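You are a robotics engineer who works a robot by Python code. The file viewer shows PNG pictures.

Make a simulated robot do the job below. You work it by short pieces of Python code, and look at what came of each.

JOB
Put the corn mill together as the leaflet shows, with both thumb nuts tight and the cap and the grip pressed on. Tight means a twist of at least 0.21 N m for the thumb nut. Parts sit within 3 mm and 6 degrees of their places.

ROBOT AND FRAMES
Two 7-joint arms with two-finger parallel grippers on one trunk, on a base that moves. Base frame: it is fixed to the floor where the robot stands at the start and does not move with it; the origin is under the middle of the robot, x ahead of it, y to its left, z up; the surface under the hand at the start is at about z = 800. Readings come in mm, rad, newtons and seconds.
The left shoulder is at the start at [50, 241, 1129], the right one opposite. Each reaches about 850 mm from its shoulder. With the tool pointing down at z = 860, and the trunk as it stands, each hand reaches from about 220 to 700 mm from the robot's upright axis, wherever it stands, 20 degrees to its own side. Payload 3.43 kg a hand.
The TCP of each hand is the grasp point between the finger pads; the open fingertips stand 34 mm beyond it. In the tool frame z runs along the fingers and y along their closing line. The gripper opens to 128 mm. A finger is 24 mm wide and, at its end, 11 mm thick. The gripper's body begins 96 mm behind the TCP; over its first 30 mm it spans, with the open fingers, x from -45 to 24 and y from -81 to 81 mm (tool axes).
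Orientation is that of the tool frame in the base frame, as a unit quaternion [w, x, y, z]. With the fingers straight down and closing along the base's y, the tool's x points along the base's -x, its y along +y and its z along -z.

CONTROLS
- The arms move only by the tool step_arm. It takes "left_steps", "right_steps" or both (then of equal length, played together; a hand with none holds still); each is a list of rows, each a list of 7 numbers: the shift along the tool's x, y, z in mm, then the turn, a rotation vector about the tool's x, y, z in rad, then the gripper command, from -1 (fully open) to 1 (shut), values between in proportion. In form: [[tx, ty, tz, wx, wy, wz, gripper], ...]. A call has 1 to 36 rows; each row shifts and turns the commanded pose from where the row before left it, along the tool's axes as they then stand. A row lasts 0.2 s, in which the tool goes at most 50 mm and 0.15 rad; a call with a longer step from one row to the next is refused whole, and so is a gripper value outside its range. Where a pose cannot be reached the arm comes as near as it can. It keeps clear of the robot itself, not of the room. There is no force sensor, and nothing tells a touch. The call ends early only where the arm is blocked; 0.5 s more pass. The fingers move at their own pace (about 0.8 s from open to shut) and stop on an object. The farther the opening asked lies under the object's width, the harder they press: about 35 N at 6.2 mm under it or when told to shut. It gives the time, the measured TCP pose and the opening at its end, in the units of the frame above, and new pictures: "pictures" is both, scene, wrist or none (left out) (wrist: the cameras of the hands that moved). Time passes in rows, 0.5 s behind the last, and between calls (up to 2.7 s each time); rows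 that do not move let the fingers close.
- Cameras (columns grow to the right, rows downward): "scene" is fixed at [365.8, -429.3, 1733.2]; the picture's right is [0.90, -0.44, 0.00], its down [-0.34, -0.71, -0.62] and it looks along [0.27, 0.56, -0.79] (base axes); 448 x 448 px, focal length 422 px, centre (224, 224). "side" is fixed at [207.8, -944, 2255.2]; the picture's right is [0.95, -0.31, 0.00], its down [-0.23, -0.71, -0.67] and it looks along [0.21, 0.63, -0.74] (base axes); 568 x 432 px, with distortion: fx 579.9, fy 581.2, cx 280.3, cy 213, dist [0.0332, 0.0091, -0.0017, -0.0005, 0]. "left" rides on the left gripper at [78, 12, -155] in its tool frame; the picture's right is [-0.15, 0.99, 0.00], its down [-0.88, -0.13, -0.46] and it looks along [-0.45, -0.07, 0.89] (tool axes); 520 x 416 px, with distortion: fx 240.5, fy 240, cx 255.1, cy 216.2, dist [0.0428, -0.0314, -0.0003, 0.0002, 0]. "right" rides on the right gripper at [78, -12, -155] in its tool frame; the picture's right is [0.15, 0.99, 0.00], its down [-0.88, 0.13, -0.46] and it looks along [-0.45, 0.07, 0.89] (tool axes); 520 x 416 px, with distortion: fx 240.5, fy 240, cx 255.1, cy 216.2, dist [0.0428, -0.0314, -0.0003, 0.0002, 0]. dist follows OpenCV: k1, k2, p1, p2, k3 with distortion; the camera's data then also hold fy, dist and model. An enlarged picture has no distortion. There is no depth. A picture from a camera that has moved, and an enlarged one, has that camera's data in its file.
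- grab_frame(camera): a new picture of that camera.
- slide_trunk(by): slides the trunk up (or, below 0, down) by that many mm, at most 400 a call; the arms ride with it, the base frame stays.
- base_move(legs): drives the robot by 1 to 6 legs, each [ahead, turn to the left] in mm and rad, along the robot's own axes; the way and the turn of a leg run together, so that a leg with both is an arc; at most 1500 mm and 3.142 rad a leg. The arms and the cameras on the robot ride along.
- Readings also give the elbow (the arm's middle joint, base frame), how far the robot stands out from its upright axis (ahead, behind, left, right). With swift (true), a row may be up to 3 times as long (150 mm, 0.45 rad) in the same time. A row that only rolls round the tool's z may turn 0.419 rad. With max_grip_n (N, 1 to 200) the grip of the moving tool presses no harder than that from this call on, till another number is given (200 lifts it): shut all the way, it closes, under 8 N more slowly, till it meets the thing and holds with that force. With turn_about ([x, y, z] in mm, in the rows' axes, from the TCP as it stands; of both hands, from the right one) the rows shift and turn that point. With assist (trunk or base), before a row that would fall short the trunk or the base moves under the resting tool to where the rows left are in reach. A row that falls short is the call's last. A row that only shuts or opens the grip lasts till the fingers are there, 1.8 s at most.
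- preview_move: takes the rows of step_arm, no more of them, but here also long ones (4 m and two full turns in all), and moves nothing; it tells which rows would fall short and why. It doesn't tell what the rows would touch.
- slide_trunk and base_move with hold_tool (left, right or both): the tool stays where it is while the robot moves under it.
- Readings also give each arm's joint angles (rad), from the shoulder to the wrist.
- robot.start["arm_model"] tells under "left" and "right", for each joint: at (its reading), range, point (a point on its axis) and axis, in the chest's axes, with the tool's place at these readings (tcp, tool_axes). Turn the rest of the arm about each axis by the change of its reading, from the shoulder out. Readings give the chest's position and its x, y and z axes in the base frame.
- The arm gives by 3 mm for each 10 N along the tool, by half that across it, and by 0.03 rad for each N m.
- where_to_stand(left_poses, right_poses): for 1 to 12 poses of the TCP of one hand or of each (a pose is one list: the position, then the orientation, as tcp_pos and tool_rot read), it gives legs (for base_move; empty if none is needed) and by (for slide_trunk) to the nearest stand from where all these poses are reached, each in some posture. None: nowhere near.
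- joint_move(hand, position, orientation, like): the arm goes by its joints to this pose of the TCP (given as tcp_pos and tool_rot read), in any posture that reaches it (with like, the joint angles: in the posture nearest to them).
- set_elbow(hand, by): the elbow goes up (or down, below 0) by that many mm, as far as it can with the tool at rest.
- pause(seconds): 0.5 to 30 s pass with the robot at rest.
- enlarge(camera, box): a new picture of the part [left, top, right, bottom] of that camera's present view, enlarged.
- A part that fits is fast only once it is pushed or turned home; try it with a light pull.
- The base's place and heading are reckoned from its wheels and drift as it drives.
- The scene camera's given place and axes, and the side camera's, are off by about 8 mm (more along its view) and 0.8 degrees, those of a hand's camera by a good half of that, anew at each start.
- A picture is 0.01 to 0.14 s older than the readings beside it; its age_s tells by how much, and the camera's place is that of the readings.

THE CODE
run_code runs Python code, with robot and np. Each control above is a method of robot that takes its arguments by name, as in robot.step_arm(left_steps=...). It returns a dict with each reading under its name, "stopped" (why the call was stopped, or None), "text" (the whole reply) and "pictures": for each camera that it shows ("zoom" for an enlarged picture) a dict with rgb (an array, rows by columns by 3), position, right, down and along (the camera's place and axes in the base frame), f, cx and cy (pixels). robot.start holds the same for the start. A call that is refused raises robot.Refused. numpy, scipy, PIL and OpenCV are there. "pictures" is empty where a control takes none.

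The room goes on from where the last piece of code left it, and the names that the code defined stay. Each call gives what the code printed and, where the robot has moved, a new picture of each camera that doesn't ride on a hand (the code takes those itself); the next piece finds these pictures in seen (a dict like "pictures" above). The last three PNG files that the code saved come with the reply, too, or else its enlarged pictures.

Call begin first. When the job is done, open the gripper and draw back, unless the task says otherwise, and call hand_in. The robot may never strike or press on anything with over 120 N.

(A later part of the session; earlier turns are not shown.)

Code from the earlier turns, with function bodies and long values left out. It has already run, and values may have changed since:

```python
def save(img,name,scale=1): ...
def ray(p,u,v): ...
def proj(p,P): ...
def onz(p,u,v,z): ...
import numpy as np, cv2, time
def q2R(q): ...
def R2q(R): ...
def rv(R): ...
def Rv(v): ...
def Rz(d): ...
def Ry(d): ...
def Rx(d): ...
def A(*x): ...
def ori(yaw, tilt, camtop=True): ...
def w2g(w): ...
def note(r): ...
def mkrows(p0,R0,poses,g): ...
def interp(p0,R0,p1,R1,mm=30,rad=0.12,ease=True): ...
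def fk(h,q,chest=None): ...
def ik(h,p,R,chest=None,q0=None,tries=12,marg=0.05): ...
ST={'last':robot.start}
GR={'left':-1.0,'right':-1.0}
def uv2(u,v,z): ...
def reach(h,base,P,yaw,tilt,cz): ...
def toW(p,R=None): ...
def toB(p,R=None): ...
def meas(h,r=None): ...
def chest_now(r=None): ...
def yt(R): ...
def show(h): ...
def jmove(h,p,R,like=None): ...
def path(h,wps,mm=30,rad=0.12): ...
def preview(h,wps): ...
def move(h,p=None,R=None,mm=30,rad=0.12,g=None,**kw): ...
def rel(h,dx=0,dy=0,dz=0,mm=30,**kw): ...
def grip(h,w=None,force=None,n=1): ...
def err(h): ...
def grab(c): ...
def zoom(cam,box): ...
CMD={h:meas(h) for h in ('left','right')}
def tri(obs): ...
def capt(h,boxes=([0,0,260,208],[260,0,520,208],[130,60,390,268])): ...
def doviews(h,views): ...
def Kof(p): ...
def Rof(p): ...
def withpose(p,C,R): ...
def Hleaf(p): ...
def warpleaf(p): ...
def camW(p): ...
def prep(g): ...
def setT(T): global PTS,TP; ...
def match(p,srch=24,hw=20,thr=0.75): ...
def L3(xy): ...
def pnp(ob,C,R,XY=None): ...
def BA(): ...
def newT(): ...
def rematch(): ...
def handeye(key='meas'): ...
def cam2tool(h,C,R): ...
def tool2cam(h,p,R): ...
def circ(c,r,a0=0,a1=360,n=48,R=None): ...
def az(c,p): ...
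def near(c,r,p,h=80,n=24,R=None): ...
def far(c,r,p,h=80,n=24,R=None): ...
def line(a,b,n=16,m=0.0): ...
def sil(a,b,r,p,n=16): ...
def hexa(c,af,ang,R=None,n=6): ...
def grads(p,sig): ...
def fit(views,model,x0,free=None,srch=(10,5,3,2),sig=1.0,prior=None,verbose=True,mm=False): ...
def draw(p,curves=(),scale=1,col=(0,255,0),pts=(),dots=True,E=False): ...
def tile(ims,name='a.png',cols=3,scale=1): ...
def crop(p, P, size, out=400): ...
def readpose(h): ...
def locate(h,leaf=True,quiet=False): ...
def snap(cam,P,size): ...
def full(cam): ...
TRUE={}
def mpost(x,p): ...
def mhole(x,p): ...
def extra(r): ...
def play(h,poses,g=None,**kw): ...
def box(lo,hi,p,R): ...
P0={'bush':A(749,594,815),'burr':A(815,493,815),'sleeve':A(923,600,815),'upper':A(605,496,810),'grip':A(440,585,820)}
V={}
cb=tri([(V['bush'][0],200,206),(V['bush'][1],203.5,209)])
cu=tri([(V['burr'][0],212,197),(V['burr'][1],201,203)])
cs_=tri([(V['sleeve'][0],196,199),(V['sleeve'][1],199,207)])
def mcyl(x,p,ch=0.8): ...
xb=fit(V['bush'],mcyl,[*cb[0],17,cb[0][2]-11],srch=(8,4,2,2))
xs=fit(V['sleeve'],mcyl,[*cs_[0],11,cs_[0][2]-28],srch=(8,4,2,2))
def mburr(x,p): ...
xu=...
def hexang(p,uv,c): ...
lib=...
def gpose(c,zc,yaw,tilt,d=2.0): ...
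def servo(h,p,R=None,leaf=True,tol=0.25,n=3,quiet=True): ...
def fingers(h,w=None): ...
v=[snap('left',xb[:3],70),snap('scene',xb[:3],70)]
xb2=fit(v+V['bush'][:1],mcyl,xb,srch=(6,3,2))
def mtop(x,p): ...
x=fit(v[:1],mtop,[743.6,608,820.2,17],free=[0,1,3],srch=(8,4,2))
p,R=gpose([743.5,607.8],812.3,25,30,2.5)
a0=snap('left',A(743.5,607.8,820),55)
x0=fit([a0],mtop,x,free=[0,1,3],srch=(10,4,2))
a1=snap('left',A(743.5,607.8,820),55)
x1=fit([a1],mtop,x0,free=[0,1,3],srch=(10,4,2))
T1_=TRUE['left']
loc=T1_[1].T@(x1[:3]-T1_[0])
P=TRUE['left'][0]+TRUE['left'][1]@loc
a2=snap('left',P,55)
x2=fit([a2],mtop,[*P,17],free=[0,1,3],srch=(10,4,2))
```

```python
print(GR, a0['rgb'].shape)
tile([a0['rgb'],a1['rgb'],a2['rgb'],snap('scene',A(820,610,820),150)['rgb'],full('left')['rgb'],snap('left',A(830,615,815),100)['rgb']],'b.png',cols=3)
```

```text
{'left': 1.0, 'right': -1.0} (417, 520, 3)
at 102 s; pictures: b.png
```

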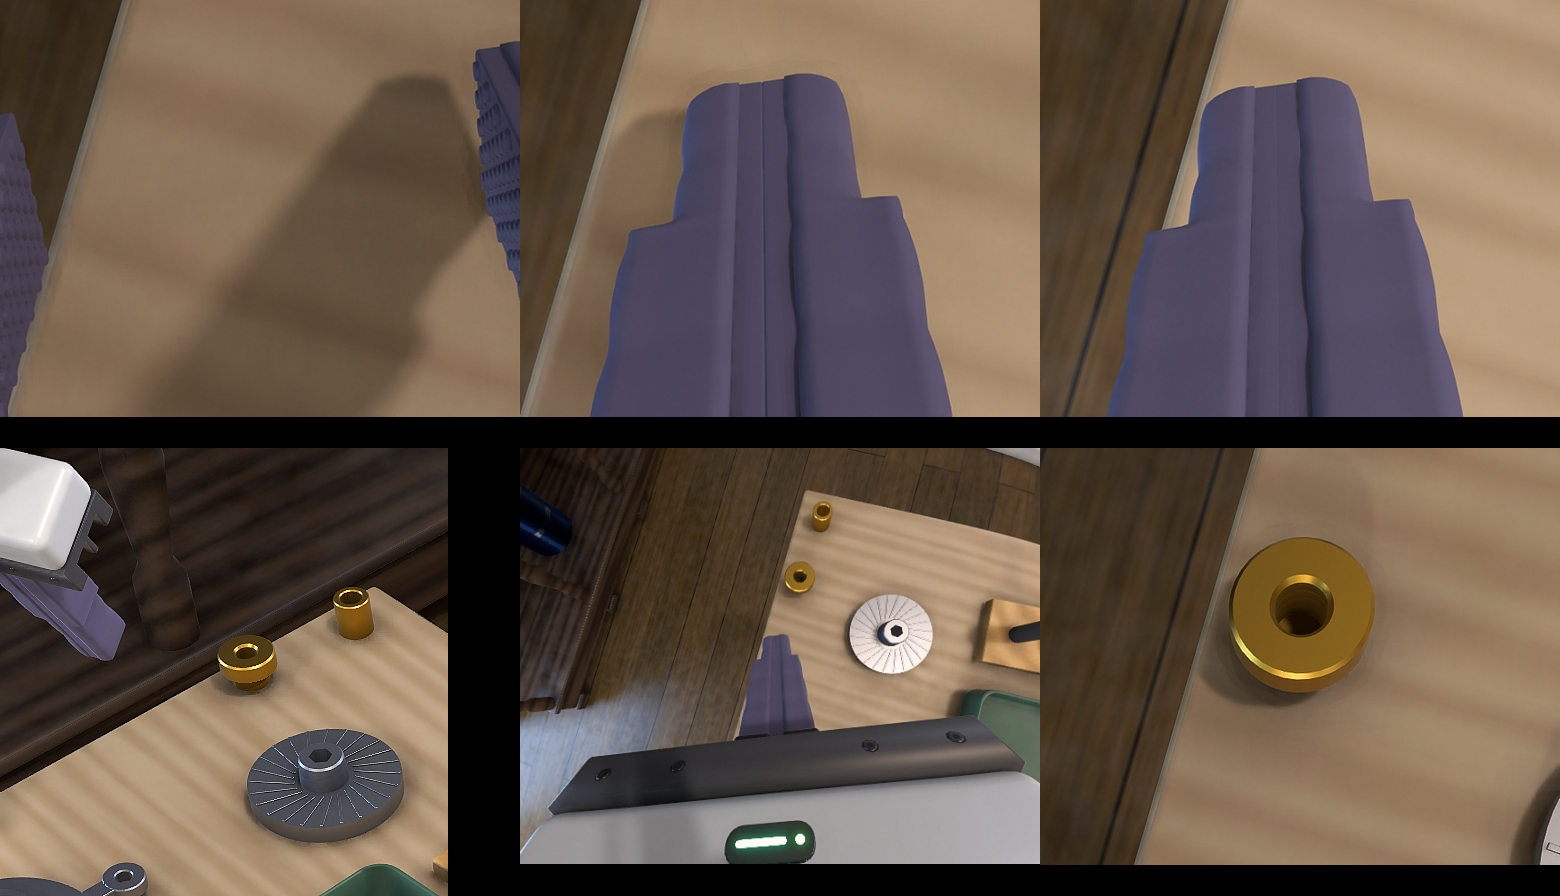

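```python
locate('left',leaf=False)
v=[snap('left',A(830,615,815),100),snap('scene',A(820,610,820),150)]
c=tri([(v[0],262,153),(v[1],246.5,204)]); print(c)
xb=fit(v,mcyl,[*c[0],17,c[0][2]-10],srch=(6,3,2))
for tilt in (35,40,45,50):
    p,R=gpose(xb,812.3,25,tilt,1.0)
    print(tilt,preview('left',[(p+A(0,0,50),R),(p,R)])['text'])
tile([draw(crop(q,xb[:3],80,400),mcyl(xb,q)) for q in v],'a.png')
```

```text
(array([839.93, 618.4 , 822.04]), array([0.19, 0.19]))
fit [838.61 618.14 823.3   16.89 813.28] med 0.25 inl 0.94
35 left hand would fall short: row 2 (row 2: the arm is stretched; short by 48.0 mm and 0.0 rad; the last pose is in reach with the trunk moved by -50.0 mm; with assist the robot looks for a place from which the rows are in reach)
40 every row is in reach
45 every row is in reach
50 every row is in reach
at 102 s; pictures: scene, side, a.png
```

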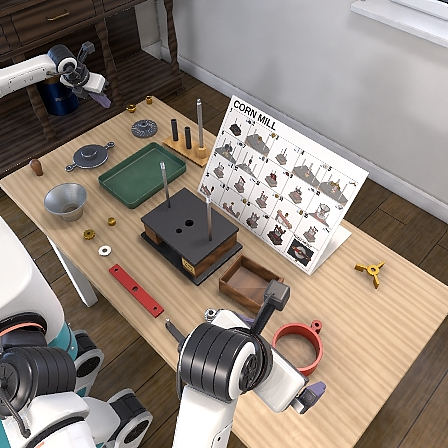

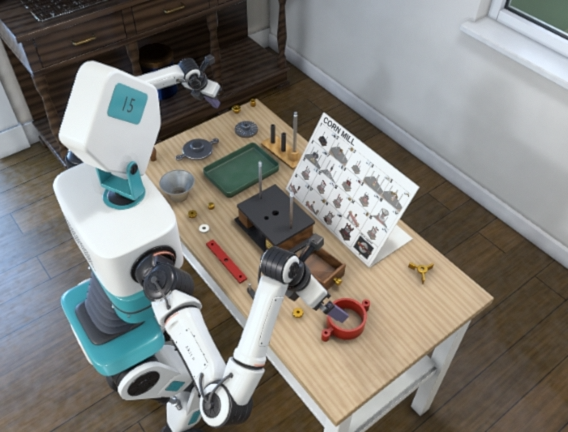

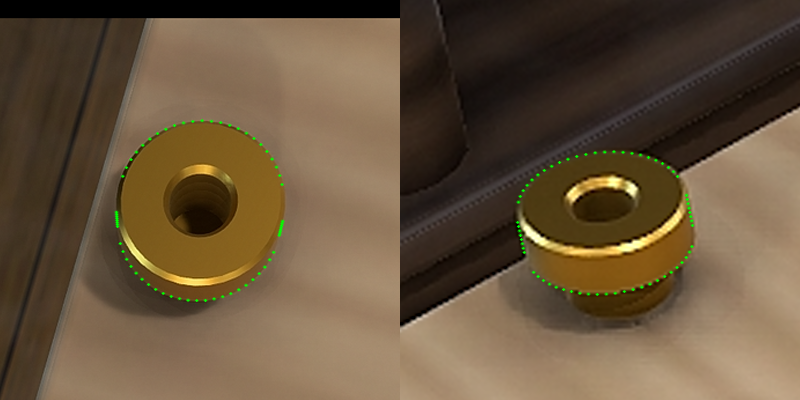

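```python
p,R=gpose(xb,813.0,25,45,0.5)
move('left',p+A(0,0,50),R,g=w2g(64)); show('left'); locate('left',leaf=False)
v=[snap('left',xb[:3],70),snap('scene',xb[:3],70)]
xb=fit(v,mcyl,xb,srch=(8,4,2))
p,R=gpose(xb,813.0,25,45,0.5)
move('left',p,R,mm=12); locate('left',leaf=False); show('left'); print(err('left'),TRUE['left'][0]-p)
v2=[snap('left',xb[:3],70),snap('scene',xb[:3],70)]
x0=fit(v2,mcyl,xb,srch=(8,4,2))
tile([draw(q,mcyl(xb,q)) for q in v]+[draw(draw(q,mcyl(x0,q)).__class__ and q,mcyl(x0,q)+[line(*l) for l in fingers('left')]) for q in v2],'b.png',cols=4)
```

```text
left p [823.4 610.  895.9] yaw/tilt/roll [25.  44.8 -0.2] w 63.4 q [ 1.4   0.84 -1.47  0.8  -2.04  0.77  0.59] elb [ 375.  508. 1095.] chestz 1129.4 stop None
fit [838.84 619.08 822.98  16.41 812.3 ] med 0.32 inl 0.83
left p [823.6 613.2 845.2] yaw/tilt/roll [25.1 44.9 -0.2] w 63.4 q [ 1.31  0.79 -1.47  0.7  -2.03  0.67  0.58] elb [ 380.  497. 1070.] chestz 1129.4 stop None
(array([-0.69,  0.91, -0.33]), array([0.16, 0.14, 0.11])) [-1.03  0.25  0.14]
fit [838.34 619.02 823.48  16.86 812.94] med 0.32 inl 0.80
at 105 s; pictures: scene, side
```

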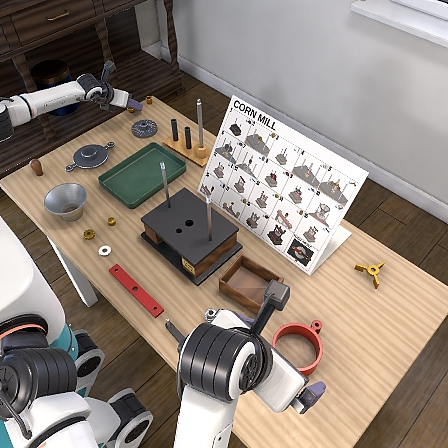

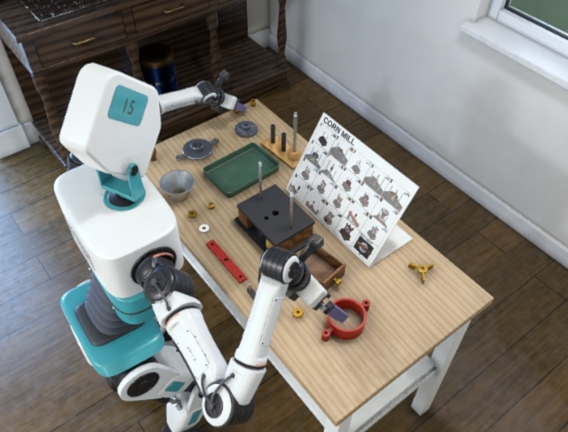

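```python
tile([draw(crop(q,x0[:3],80,450),mcyl(x0,q)+[line(*l) for l in fingers('left')]) for q in v2],'a.png',cols=3)
```

```text
at 105 s; pictures: a.png
```

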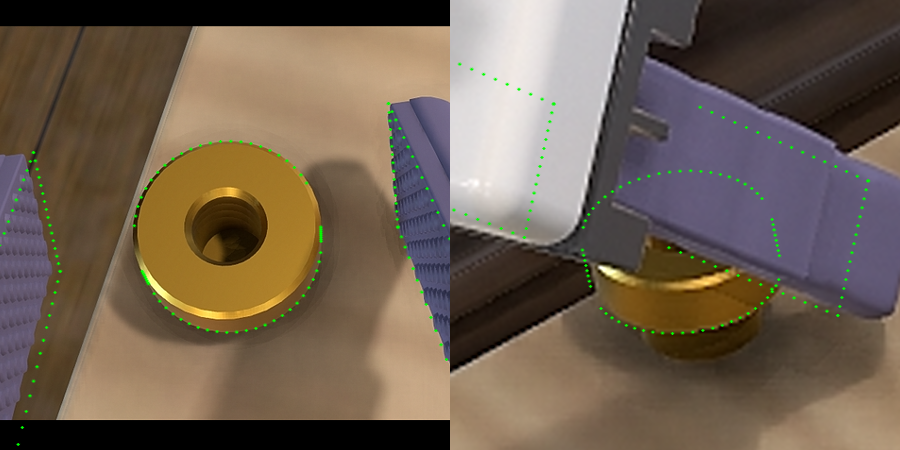

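```python
def mflange(x,p,r=17,h=10.0,ch=1.0):
    # x,y,ztop, tilt about u, tilt about v (deg)
    R=Rv(np.radians([x[3],x[4],0])); t=x[:3]
    return [far(t-R[:,2]*ch*0.6,r-ch*0.4,p,60,R=R),near(t-R[:,2]*h,r,p,55,R=R),near(t-R[:,2]*ch,r,p,55,R=R)]
grip('left',None,force=30); locate('left',leaf=False); show('left')
a1=snap('left',x0[:3],55); Tg=TRUE['left']
assert ST['last']['left_width']>28
rel('left',dz=40,mm=12); locate('left',leaf=False); show('left')
P=TRUE['left'][0]+TRUE['left'][1]@(Tg[1].T@(x0[:3]-Tg[0]))
a2=snap('left',P,55); s2=snap('scene',P,60)
tile([a1['rgb'],a2['rgb'],s2['rgb']],'a.png')
```

```text
left p [823.6 613.3 845.1] yaw/tilt/roll [25.1 44.9 -0.2] w 30.7 q [ 1.31  0.79 -1.47  0.7  -2.03  0.66  0.58] elb [ 380.  497. 1070.] chestz 1129.4 stop None
left p [821.6 612.4 886.1] yaw/tilt/roll [25.1 44.9 -0.1] w 30.7 q [ 1.38  0.83 -1.46  0.78 -2.04  0.75  0.58] elb [ 378.  509. 1092.] chestz 1129.4 stop None
at 109 s; pictures: scene, side, a.png
```

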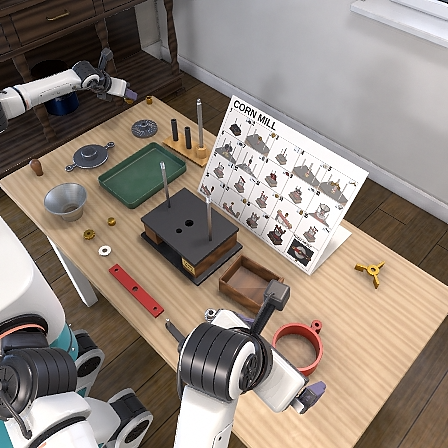

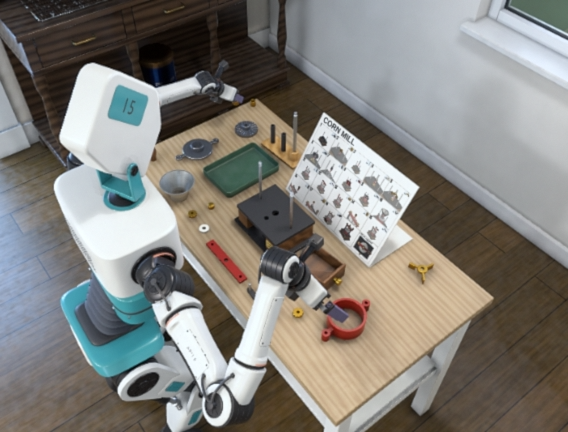

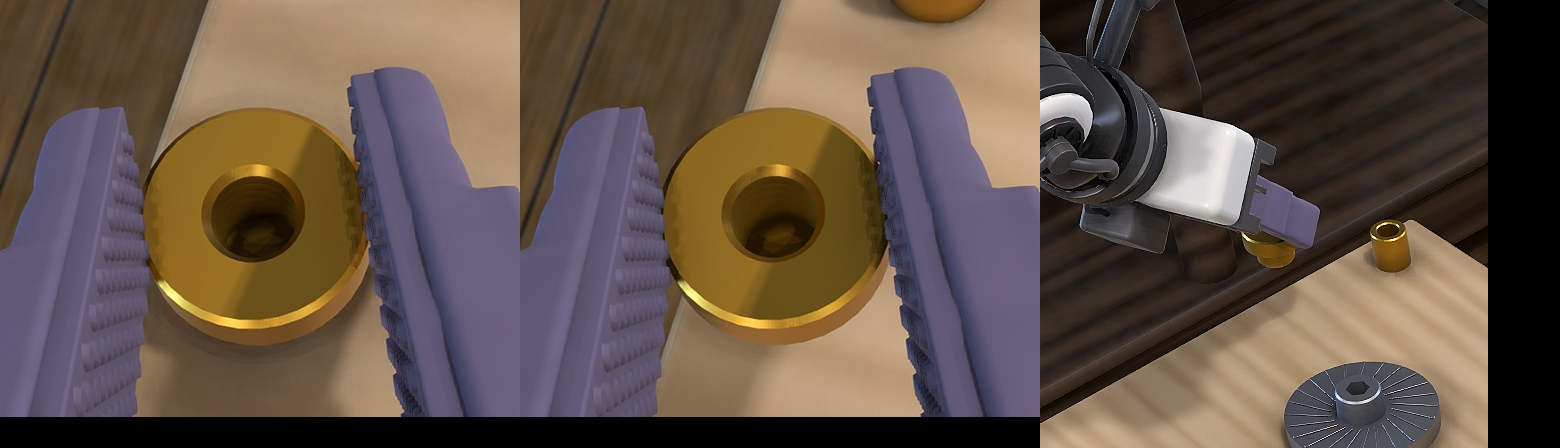

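```python
lib=r'''
HOLD={}
def sethold(h,P,Rp=None,T=None):
    p,R=T or TRUE[h]; HOLD[h]=(R.T@(np.array(P,float)-p),R.T@(np.eye(3) if Rp is None else Rp))
def held(h,T=None):
    p,R=T or TRUE[h]; return p+R@HOLD[h][0],R@HOLD[h][1]
def toolfor(h,P,Rp):
    R=Rp@HOLD[h][1].T; return np.array(P,float)-R@HOLD[h][0],R
def descend(h,dz,step=2.0,lim=2.0,verbose=True,d=A(0,0,-1)):
    # goes in steps, stops when the hand lags by lim mm more than at the start
    e0=err(h)[0]; done=0; log=[]
    while done<dz-1e-6:
        s=min(step,dz-done); n=max(1,int(np.ceil(s/4)))
        play(h,[(CMD[h][0]+d*s*(i+1)/n,CMD[h][1]) for i in range(n)]); done+=s
        e,a=err(h); log.append(np.r_[done,e-e0,a])
        if -(e-e0)@d>lim: break
    if verbose: print(np.array(log).round(1))
    return done,-(e-e0)@d
'''
open('lib6.py','w').write(lib); exec(lib)
x1=fit([a1],mflange,[*x0[:2],822.5,0,0],free=[0,1],srch=(8,4,2))
sethold('left',x1[:3],T=Tg); print(HOLD['left'][0])
MC=A(612.35,36.7); MY=1.75; ZP=884.3
play('left',path('left',[(A(700,520,1000),ori(15,45)),(A(570,300,1130),ori(-5,45))]))
p,R=toolfor('left',A(*MC,ZP+22+25),Rz(-35))
play('left',path('left',[(A(p[0],p[1],1130),R)])); move('left',p,R,mm=25); show('left')
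locate('left'); P,Rp=held('left'); print(P,np.degrees(rv(Rp)))
v=[snap('left',P,70),snap('scene',P-A(0,0,20),100)]
x2=fit(v[:1],mflange,[*P,0,0],free=[0,1],srch=(6,3,2))
tile([draw(a1,mflange(x1,a1)),draw(v[0],mflange(x2,v[0])),draw(crop(v[1],P-A(0,0,20),100,450),mflange(x2,v[1])+[near(x2[:3]-A(0,0,22),10.8,v[1]),circ([*MC,ZP],11.2)])],'a.png')
```

```text
fit [838.14 620.39 822.5    0.     0.  ] med 0.15 inl 0.97
[-4.44 -0.71 28.16]
left p [596.7  39.5 955.8] yaw/tilt/roll [-9.9 44.8 -0.1] w 30.7 q [ 1.65  0.31 -1.66  2.02 -2.32  1.48  1.61] elb [ 455.  363. 1149.] chestz 1128.0 stop None
left leaf n 50 med 0.09 true-read [ 0.24 -0.5   0.19] [-0.    0.01 -0.03]
[613.17  36.31 933.03] [ -0.08   0.1  -35.05]
fit [613.15  36.31 933.03   0.     0.  ] med 0.17 inl 0.95
at 118 s; pictures: scene, side, a.png
```

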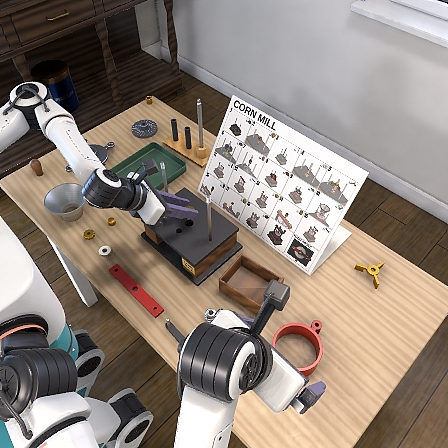

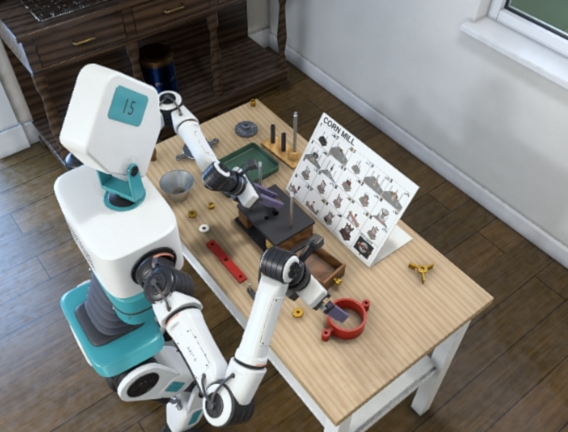

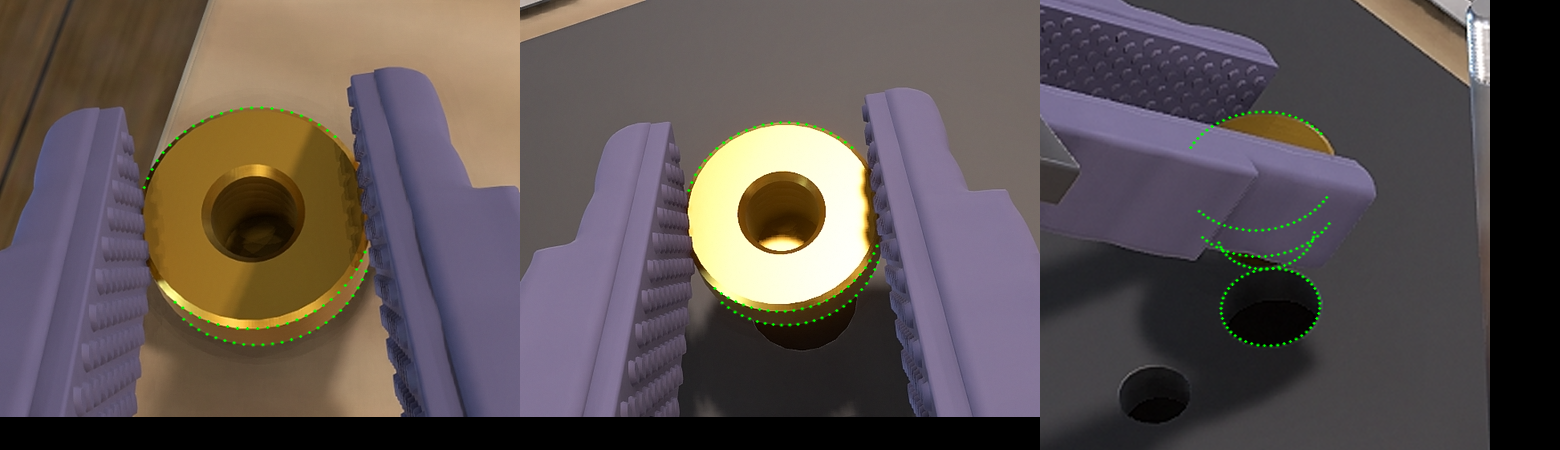

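```python
p,R=toolfor('left',A(*MC,ZP+25),Rz(-35))
move('left',p,R,mm=12); servo('left',p,R,quiet=False)
descend('left',16,step=2,lim=1.8)
locate('left'); P,Rp=held('left'); print(P-A(*MC,ZP))
v=[snap('left',P,70),snap('scene',P,100)]
x2=fit(v[:1],mflange,[*P,0,0],free=[0,1],srch=(6,3,2))
tile([draw(v[0],mflange(x2,v[0])),crop(v[1],P,100,450)['rgb']],'a.png')
```

```text
servo 0 [-0.72  0.43 -1.13] [ 0.01 -0.11  0.08]
servo 1 [0.49 0.68 0.15] [ 0.04 -0.15  0.09]
servo 2 [-0.12 -0.17  0.07] [-0.14  0.02 -0.23]
[[ 2.   0.3 -0.2 -1.2  0.4  0.   0.2]
 [ 4.   1.  -0.3 -2.2  0.3  0.   0.3]
 [ 6.  -0.4  0.2 -2.7  0.3  0.2  0.2]
 [ 8.  -0.1 -0.4 -2.7  0.3  0.2  0.2]
 [10.  -0.1 -0.2 -1.6  0.2  0.1  0.1]
 [12.  -0.9 -0.  -0.7  0.  -0.   0.1]
 [14.  -0.7  0.7 -2.4  0.2  0.   0.3]
 [16.  -0.3  0.8 -0.8  0.1 -0.3  0.1]]
left leaf n 57 med 0.09 true-read [-0.5  -0.62 -0.17] [0.03 0.17 0.01]
[-0.08  0.34 10.45]
fit [612.26  37.04 894.75   0.     0.  ] med 0.31 inl 0.84
at 124 s; pictures: scene, side, a.png
```

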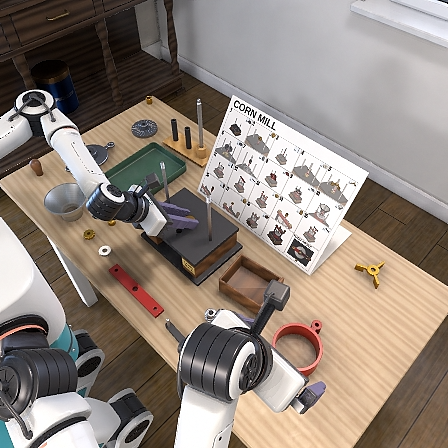

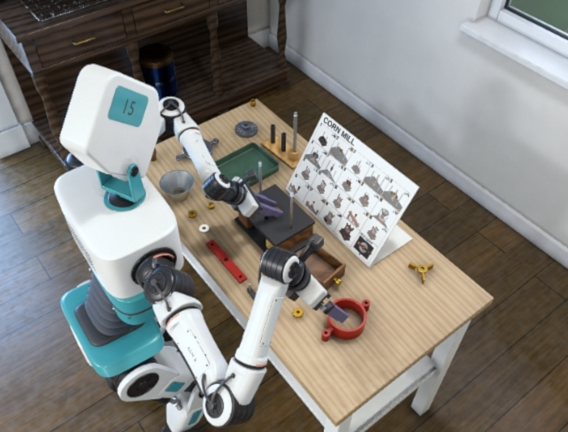

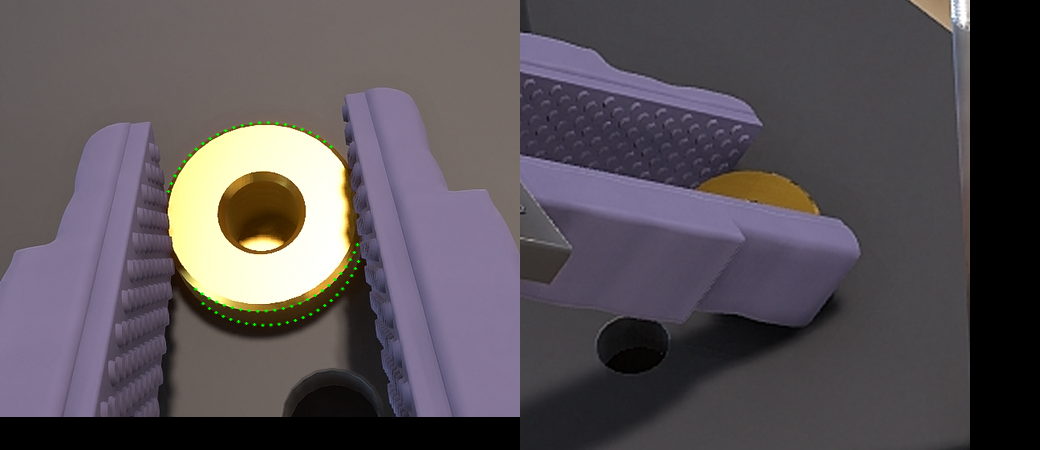

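```python
grip('left',56); rel('left',dz=50,mm=15); locate('left')
v=[snap('left',A(*MC,ZP+10),70),snap('scene',A(*MC,ZP+10),70)]
xx=fit(v,mcyl,[*MC,ZP+10,17,ZP],srch=(6,3,2))
ims=[draw(crop(q,xx[:3],70,400),mcyl(xx,q)) for q in v]
play('left',path('left',[(A(590,40,1130),None),(A(720,300,1100),ori(0,50))])); locate('left'); show('left')
S=[snap('left',A(864,270,950),300),snap('scene',A(864,270,950),300),snap('left',A(864,270,1030),60),snap('scene',A(864,270,1030),60)]
tile(ims+[q['rgb'] for q in S],'a.png')
```

```text
left leaf n 59 med 0.08 true-read [-0.08  0.31 -0.54] [-0.04  0.13  0.04]
fit [612.14  37.08 893.38  16.89 884.4 ] med 0.19 inl 0.90
left leaf n 70 med 0.05 true-read [ 0.27 -0.91  0.85] [0.05 0.02 0.02]
left p [ 719.5  301.1 1101.9] yaw/tilt/roll [ 0.3 49.7 -0. ] w 56.1 q [ 1.78  0.91 -1.44  1.82 -2.07  1.31  0.96] elb [ 356.  526. 1174.] chestz 1128.8 stop None
at 130 s; pictures: scene, side, a.png
```

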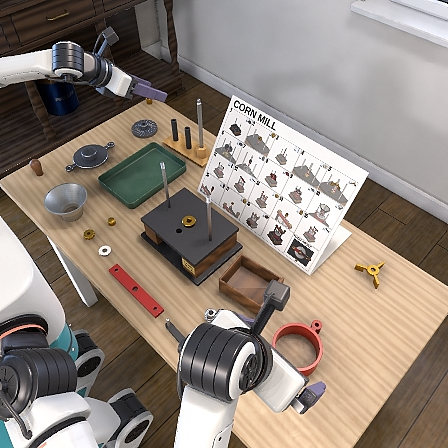

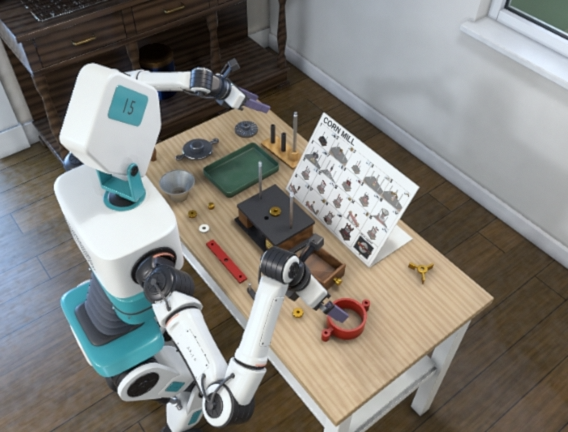

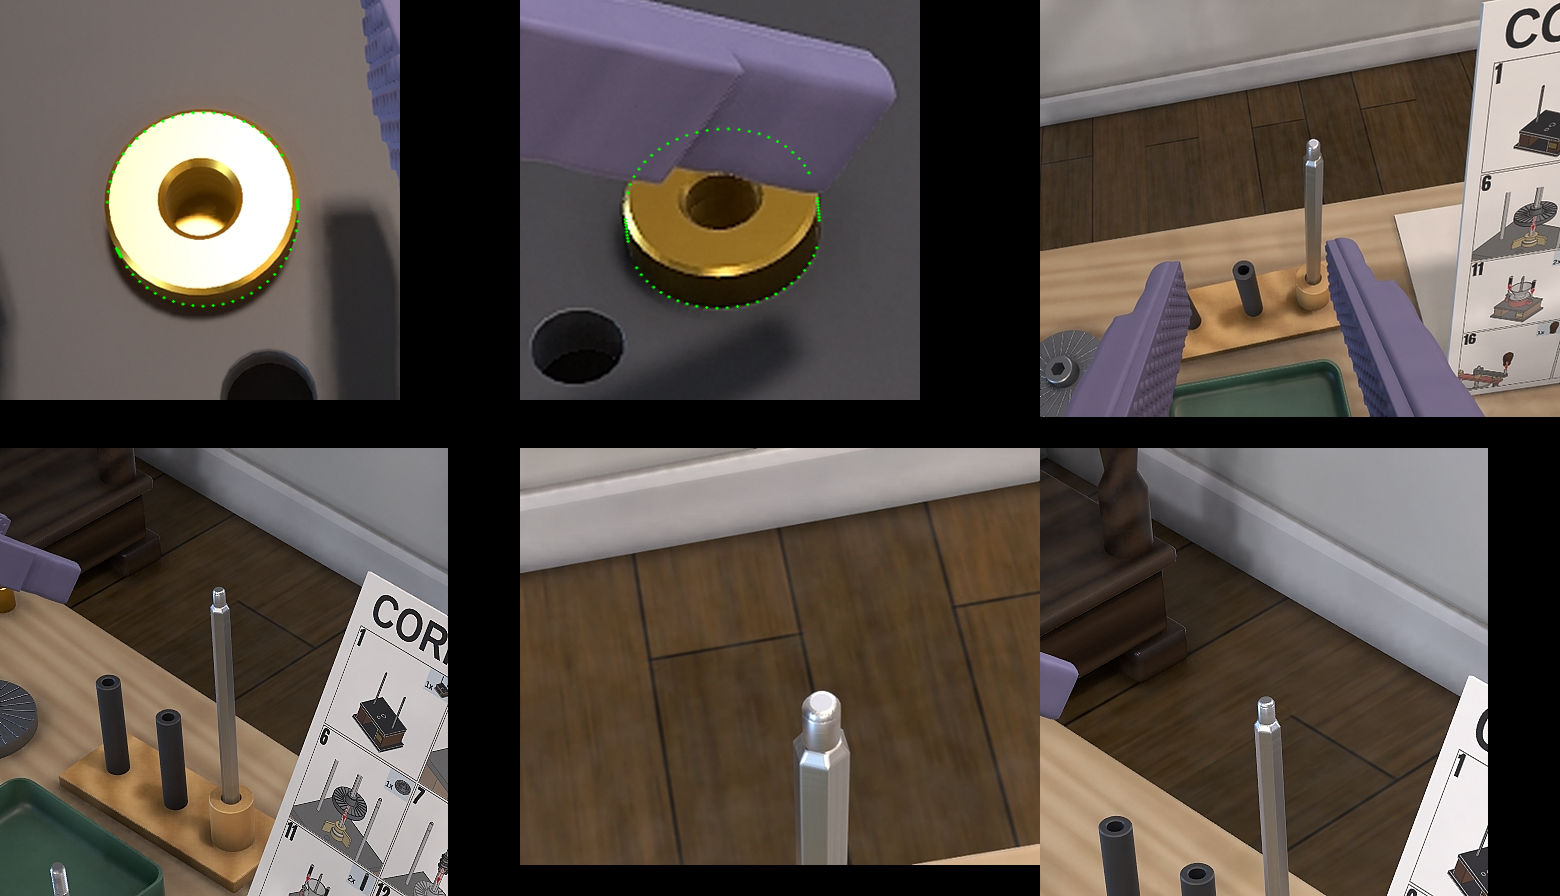

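```python
tip=tri([(S[2],302,253),(S[3],227,254)]); print(tip)
print('boss',tri([(S[0],273,279),(S[1],231,350)]),'sp2',tri([(S[0],203,270),(S[1],168,270)]))
t=tip[0]
def hexsil(a,b,af,ang,p,n=16,allv=False):
    a=np.array(a,float);b=np.array(b,float); V=circ([0,0,0],af/np.sqrt(3),ang,ang+300,6); d=(a+b)/2-p['position']; s=np.cross(b-a,d); k=V@s
    idx=[k.argmax(),k.argmin()]
    if allv: idx+= [i for i in range(6) if i not in idx and V[i]@d<0]
    return [line(a+V[i],b+V[i],n) for i in idx]
S2=[snap('left',t-A(0,0,25),60),snap('scene',t-A(0,0,90),60)]
tile([crop(S2[0],t-A(0,0,25),50,600)['rgb'],crop(S2[1],t-A(0,0,25),70,600)['rgb'],crop(S2[1],t-A(0,0,160),70,600)['rgb']],'a.png')
print(az(t,S2[0]),az(t,S2[1]))
```

```text
(array([ 857.57,  262.59, 1022.96]), array([0.32, 0.32]))
boss (array([856.06, 262.94, 849.47]), array([0.72, 0.72])) sp2 (array([851.52, 320.94, 890.42]), array([0.02, 0.02]))
172.2365046538254 -129.70722596180298
at 130 s; pictures: a.png
```

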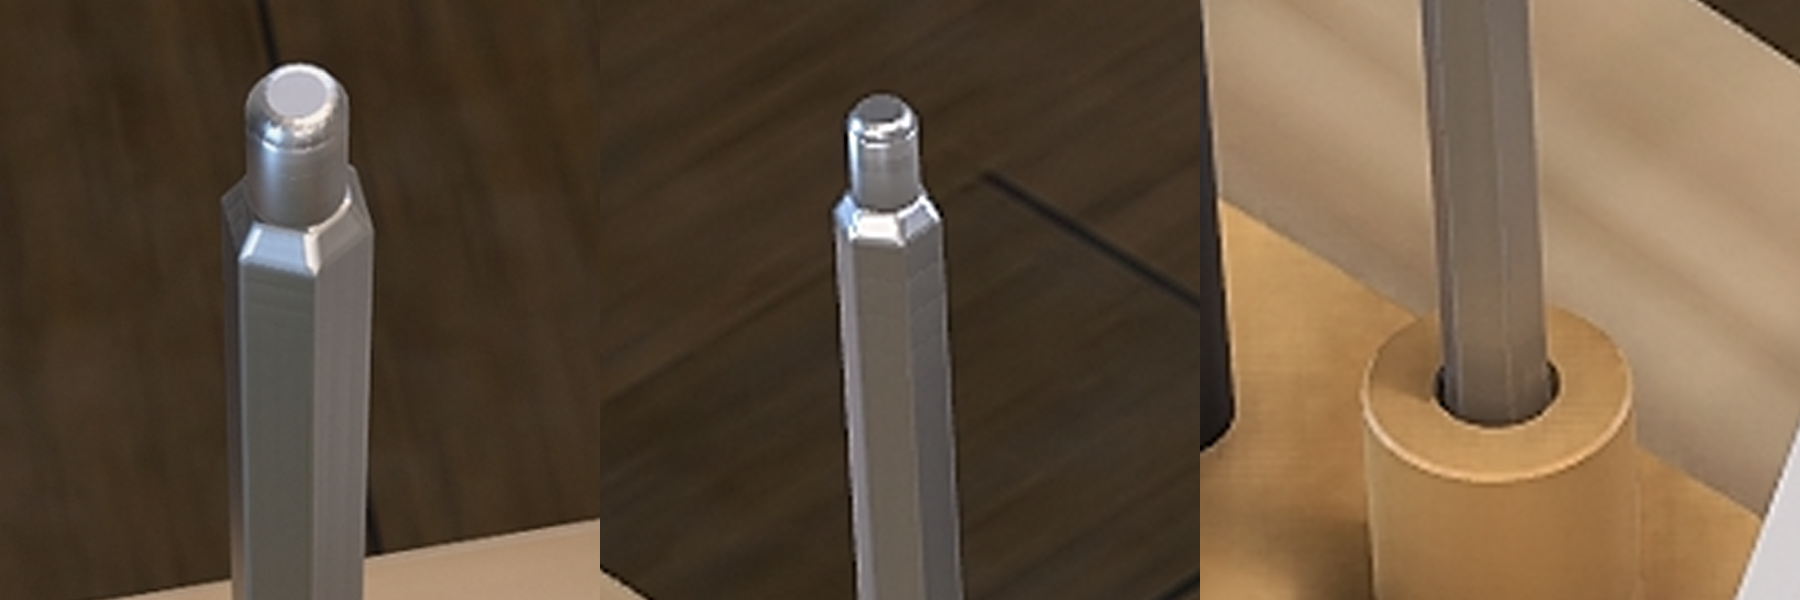

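```python
def mshaft(x,p,z0=860,z1=1000,af=11.4):
    # x,y at z0; x,y at z1; corner angle
    return hexsil([x[0],x[1],z0],[x[2],x[3],z1],x[5] if len(x)>5 else af,x[4],p,30,allv=True)
xsh=fit(S[:2]+S2,mshaft,[856.5,262.8,857.5,262.6,5.7,11.4],srch=(4,2,2))
move('right',A(450,-230,960),ori(0,30),g=-1); locate('right',leaf=False); show('right')
P0.update({'crank':A(416,-215,815),'auger':A(499,-165,830),'nutR':A(485,-260,810),'ring':A(585,-365,830),'drawer':A(618,-180,830)})
for k,sz in (('crank',60),('auger',60),('nutR',50),('ring',220),('drawer',170)):
    V[k]=[snap('right',P0[k],sz)]
V['crankall']=[snap('right',A(416,-170,810),150)]
tile([V[k][0]['rgb'] for k in ('crank','auger','nutR','ring','drawer','crankall')],'a.png')
```

```text
fit [856.59 263.14 857.   262.97   4.76  11.01] med 0.24 inl 0.90
TEXT ['right hand out of reach, approached as far as the arm can: row 6 (row 6: joint 4 at its end (1 is at the shoulder); short by 11.0 mm and 0.0 rad)']
STOPPED None [ -6.21 -63.61  60.9 ] [0.18 0.04 0.04]
Traceback (most recent call last):
  File "code33", line 5, in <module>
    move('right',A(450,-230,960),ori(0,30),g=-1); locate('right',leaf=False); show('right')
    ~~~~^^^^^^^^^^^^^^^^^^^^^^^^^^^^^^^^^^^^^^^^
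RuntimeError: stopped: None
at 132 s; pictures: scene, side
```

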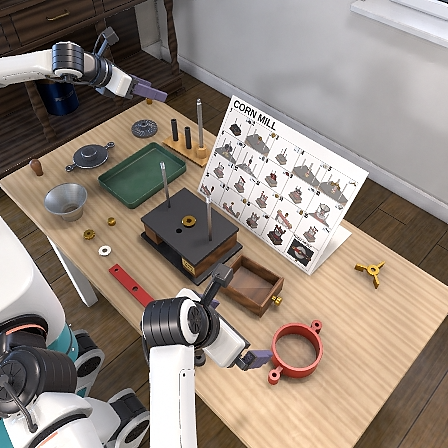

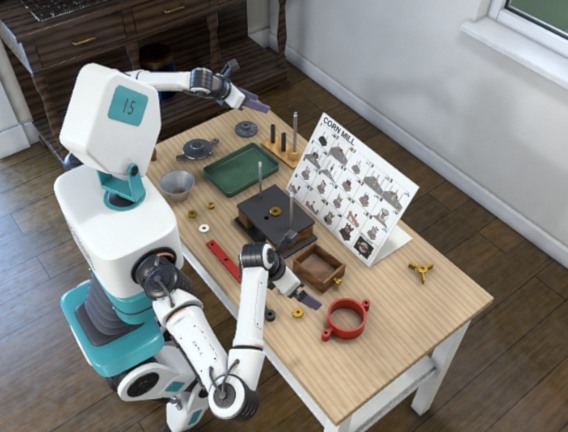

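```python
lib=r'''
def go(h,wps,mm=30,rad=0.12,g=None,check=True,**kw):
    if check:
        t=preview(h,wps)['text']
        if 'every row is in reach' not in t: raise RuntimeError('preview: '+t)
    return play(h,path(h,wps,mm,rad),g,**kw)
def tile(ims,name='a.png',cols=3,scale=1):
    h=max(i.shape[0] for i in ims); w=max(i.shape[1] for i in ims); n=len(ims); cols=min(cols,n); o=np.zeros((h*((n+cols-1)//cols),w*cols,3),np.uint8)
    for k,i in enumerate(ims): o[k//cols*h:k//cols*h+i.shape[0],k%cols*w:k%cols*w+i.shape[1]]=i
    save(o,name,min(scale,1990/o.shape[1],1990/o.shape[0]))
'''
open('lib7.py','w').write(lib); exec(lib)
go('right',[(A(490,-250,990),ori(0,15))]); locate('right',leaf=False); show('right'); print(err('right'))
P0.update({'crank':A(416,-215,815),'auger':A(499,-165,830),'nutR':A(485,-260,810),'ring':A(585,-365,830),'drawer':A(618,-180,830)})
for k,sz in (('crank',60),('auger',60),('nutR',50),('ring',220),('drawer',170)):
    V[k]=[snap('right',P0[k],sz)]
V['crankall']=[snap('right',A(416,-170,810),150)]
tile([V[k][0]['rgb'] for k in ('crank','auger','nutR','ring','drawer','crankall')],'a.png')
```

```text
right p [ 489.9 -250.4  989.7] yaw/tilt/roll [-0.  14.6 -0.1] w 128.0 q [ 1.84  1.29 -1.53  2.25 -1.53  1.61  0.95] elb [ 249. -478. 1157.] chestz 1128.8 stop None
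(array([-0.11, -0.44, -0.3 ]), array([ 0.14,  0.44, -0.01]))
at 133 s; pictures: scene, side, a.png
```

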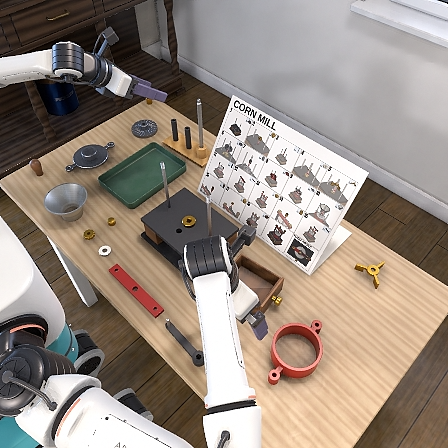

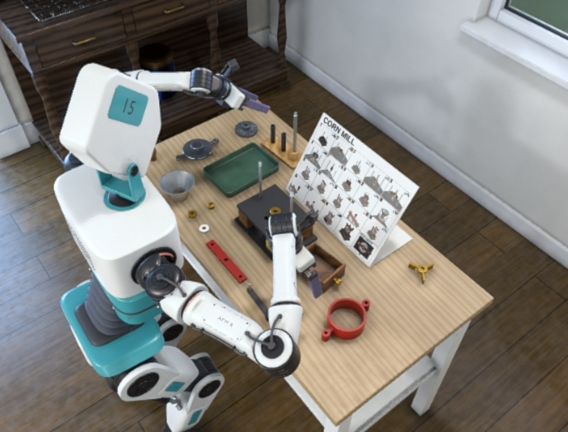

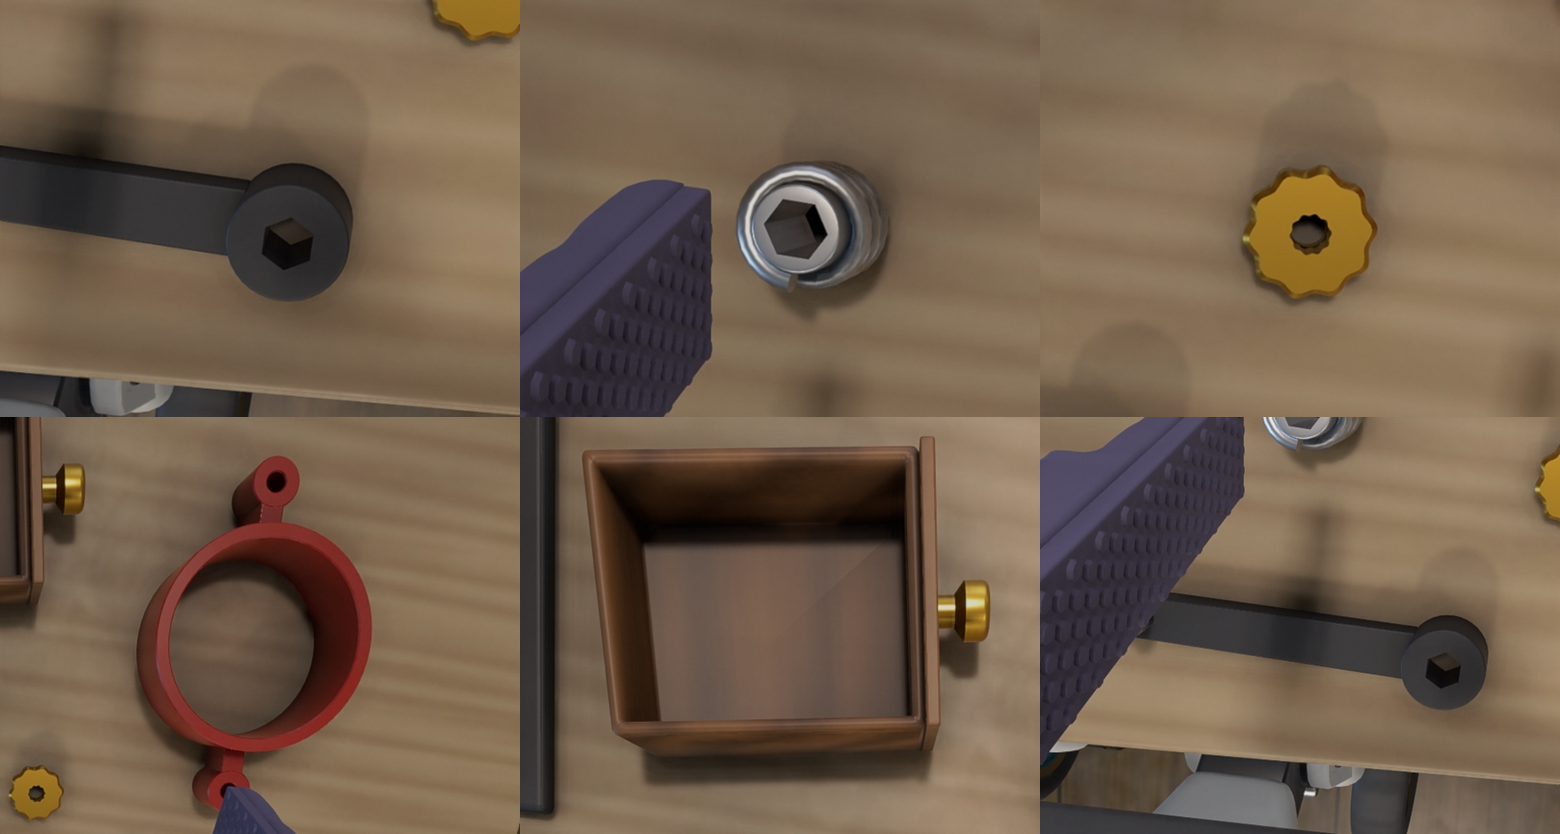

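```python
go('right',[(A(480,-400,1080),ori(0,20))])
R=ori(4.8,45); G0=A(857.0,263.0,975); p=G0-R@A(0,0,10)
go('left',[(p+A(-45,0,45),R)],g=w2g(44)); locate('left')
v=[snap('left',A(857,263,960),100),snap('scene',A(857,263,940),100)]
xsh=fit(v,mshaft,xsh,free=range(5),srch=(4,2,2))
go('left',[(p,R)],mm=12); servo('left',p,R); show('left')
v=[snap('left',A(857,263,960),100),snap('scene',A(857,263,940),100)]
xsh=fit(v,mshaft,xsh,free=range(5),srch=(4,2,2))
tile([draw(q,mshaft(xsh,q)) for q in v])
```

```text
left leaf n 42 med 0.06 true-read [-0.05  0.66  0.67] [ 0.02 -0.17  0.04]
fit [856.63 263.08 857.01 262.93   4.22  11.01] med 0.14 inl 1.00
servo 3 [-0.1   1.39 -0.91] [-0.07  0.07 -0.2 ]
left p [850.3 261.3 982.9] yaw/tilt/roll [ 5.  45.  -0.1] w 44.4 q [ 1.58  0.49 -1.51  1.16 -2.18  1.09  0.9 ] elb [ 440.  421. 1134.] chestz 1128.8 stop None
fit [856.23 262.65 856.73 262.73   5.61  11.01] med 0.30 inl 0.88
at 141 s; pictures: scene, side, a.png
```

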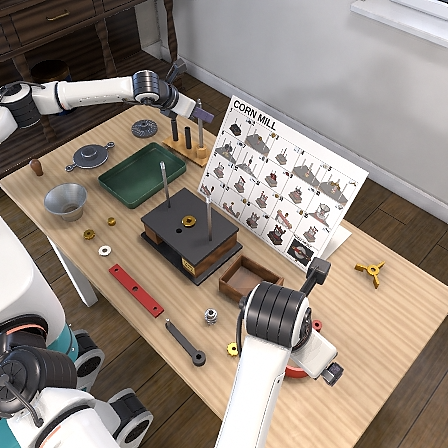

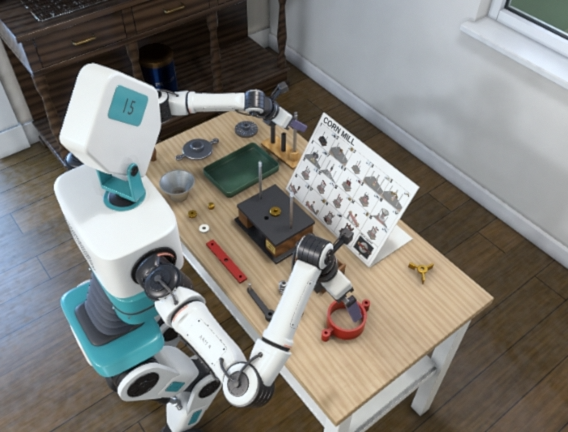

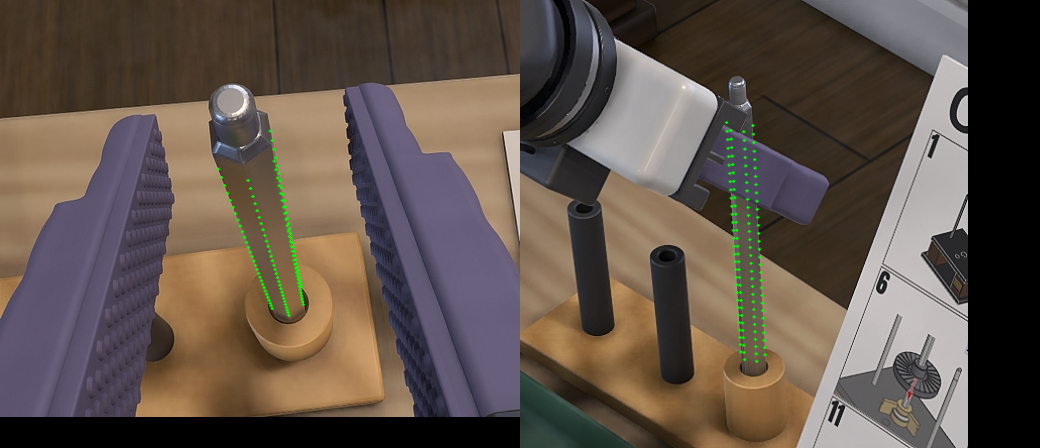

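```python
grip('left',None,force=35); show('left')
assert 6<ST['last']['left_width']<12
rel('left',dz=30,mm=6); print(err('left'))
rel('left',dz=75,mm=15); locate('left'); show('left')
v=[snap('left',A(857,263,1040),130),snap('scene',A(857,263,960),200)]
tile([v[0]['rgb'],v[1]['rgb'],crop(v[1],A(857,263,925),60,448)['rgb']])
```

```text
left p [850.3 261.4 983.1] yaw/tilt/roll [ 5.  45.  -0.1] w 10.2 q [ 1.58  0.49 -1.51  1.16 -2.18  1.09  0.9 ] elb [ 440.  421. 1134.] chestz 1128.8 stop None
(array([1.23, 0.93, 1.68]), array([0.01, 0.36, 0.42]))
left leaf n 25 med 0.04 true-read [-0.03 -1.09  0.18] [-0.06  0.04 -0.04]
left p [ 852.3  263.1 1087.8] yaw/tilt/roll [ 5.1 45.1 -0.2] w 10.2 q [ 1.74  0.44 -1.44  1.05 -2.06  1.23  0.75] elb [ 441.  404. 1180.] chestz 1128.8 stop None
at 145 s; pictures: scene, side, a.png
```

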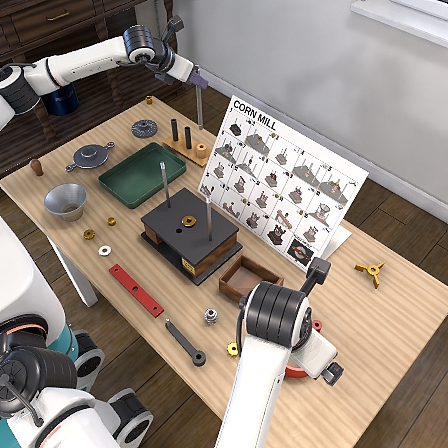

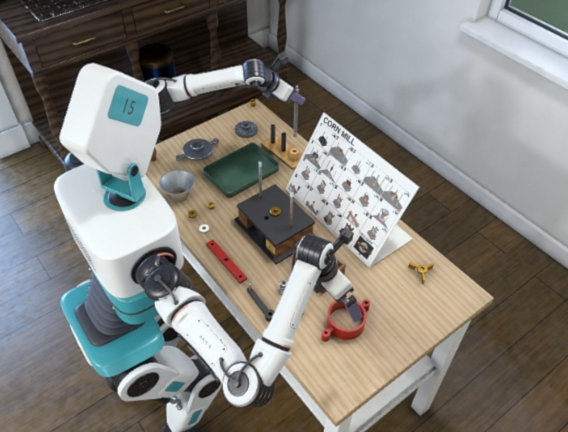

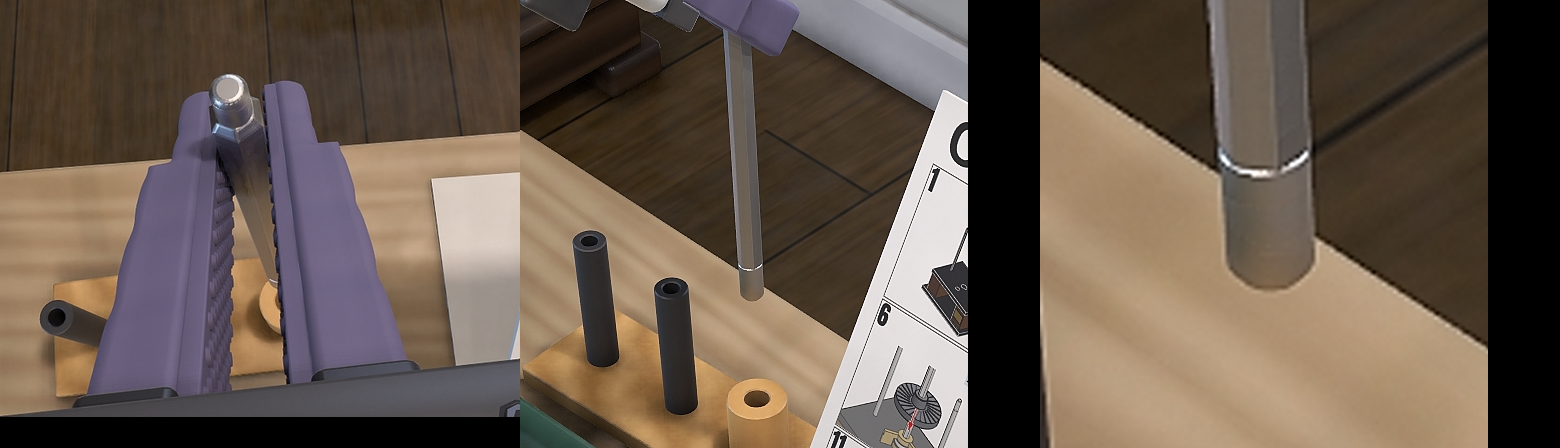

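```python
R=ori(1.75,45); p=A(612.2,37,1075)-R@A(0,0,10)
go('left',[(A(690,255,1090),None),(A(680,40,1090),R),(p,R)],mm=25); locate('left'); show('left')
go('right',[(A(560,-170,990),ori(55,60))],g=-1); locate('right'); show('right')
B=A(612.2,37,920)
v=[snap('left',A(612,37,1050),130),snap('scene',A(612,37,960),170),snap('right',A(612,37,960),180),snap('right',B,70),snap('left',B,40)]
tile([q['rgb'] for q in v])
```

```text
left leaf n 137 med 0.05 true-read [0.93 0.76 0.3 ] [ 0.03  0.01 -0.03]
left p [ 605.    35.7 1083.5] yaw/tilt/roll [ 1.8 45.   0.1] w 10.2 q [ 1.84  0.19 -1.44  1.83 -2.06  1.74  1.59] elb [ 449.  329. 1211.] chestz 1127.4 stop None
right leaf n 168 med 0.05 true-read [-0.24  0.25  0.16] [ 0.09 -0.12 -0.02]
right p [ 561.6 -171.9  989.9] yaw/tilt/roll [55.  59.6 -0.1] w 128.0 q [ 1.55  1.5  -1.64  2.13 -1.04  0.56 -0.68] elb [ 189. -496. 1128.] chestz 1132.0 stop None
at 153 s; pictures: scene, side, a.png
```

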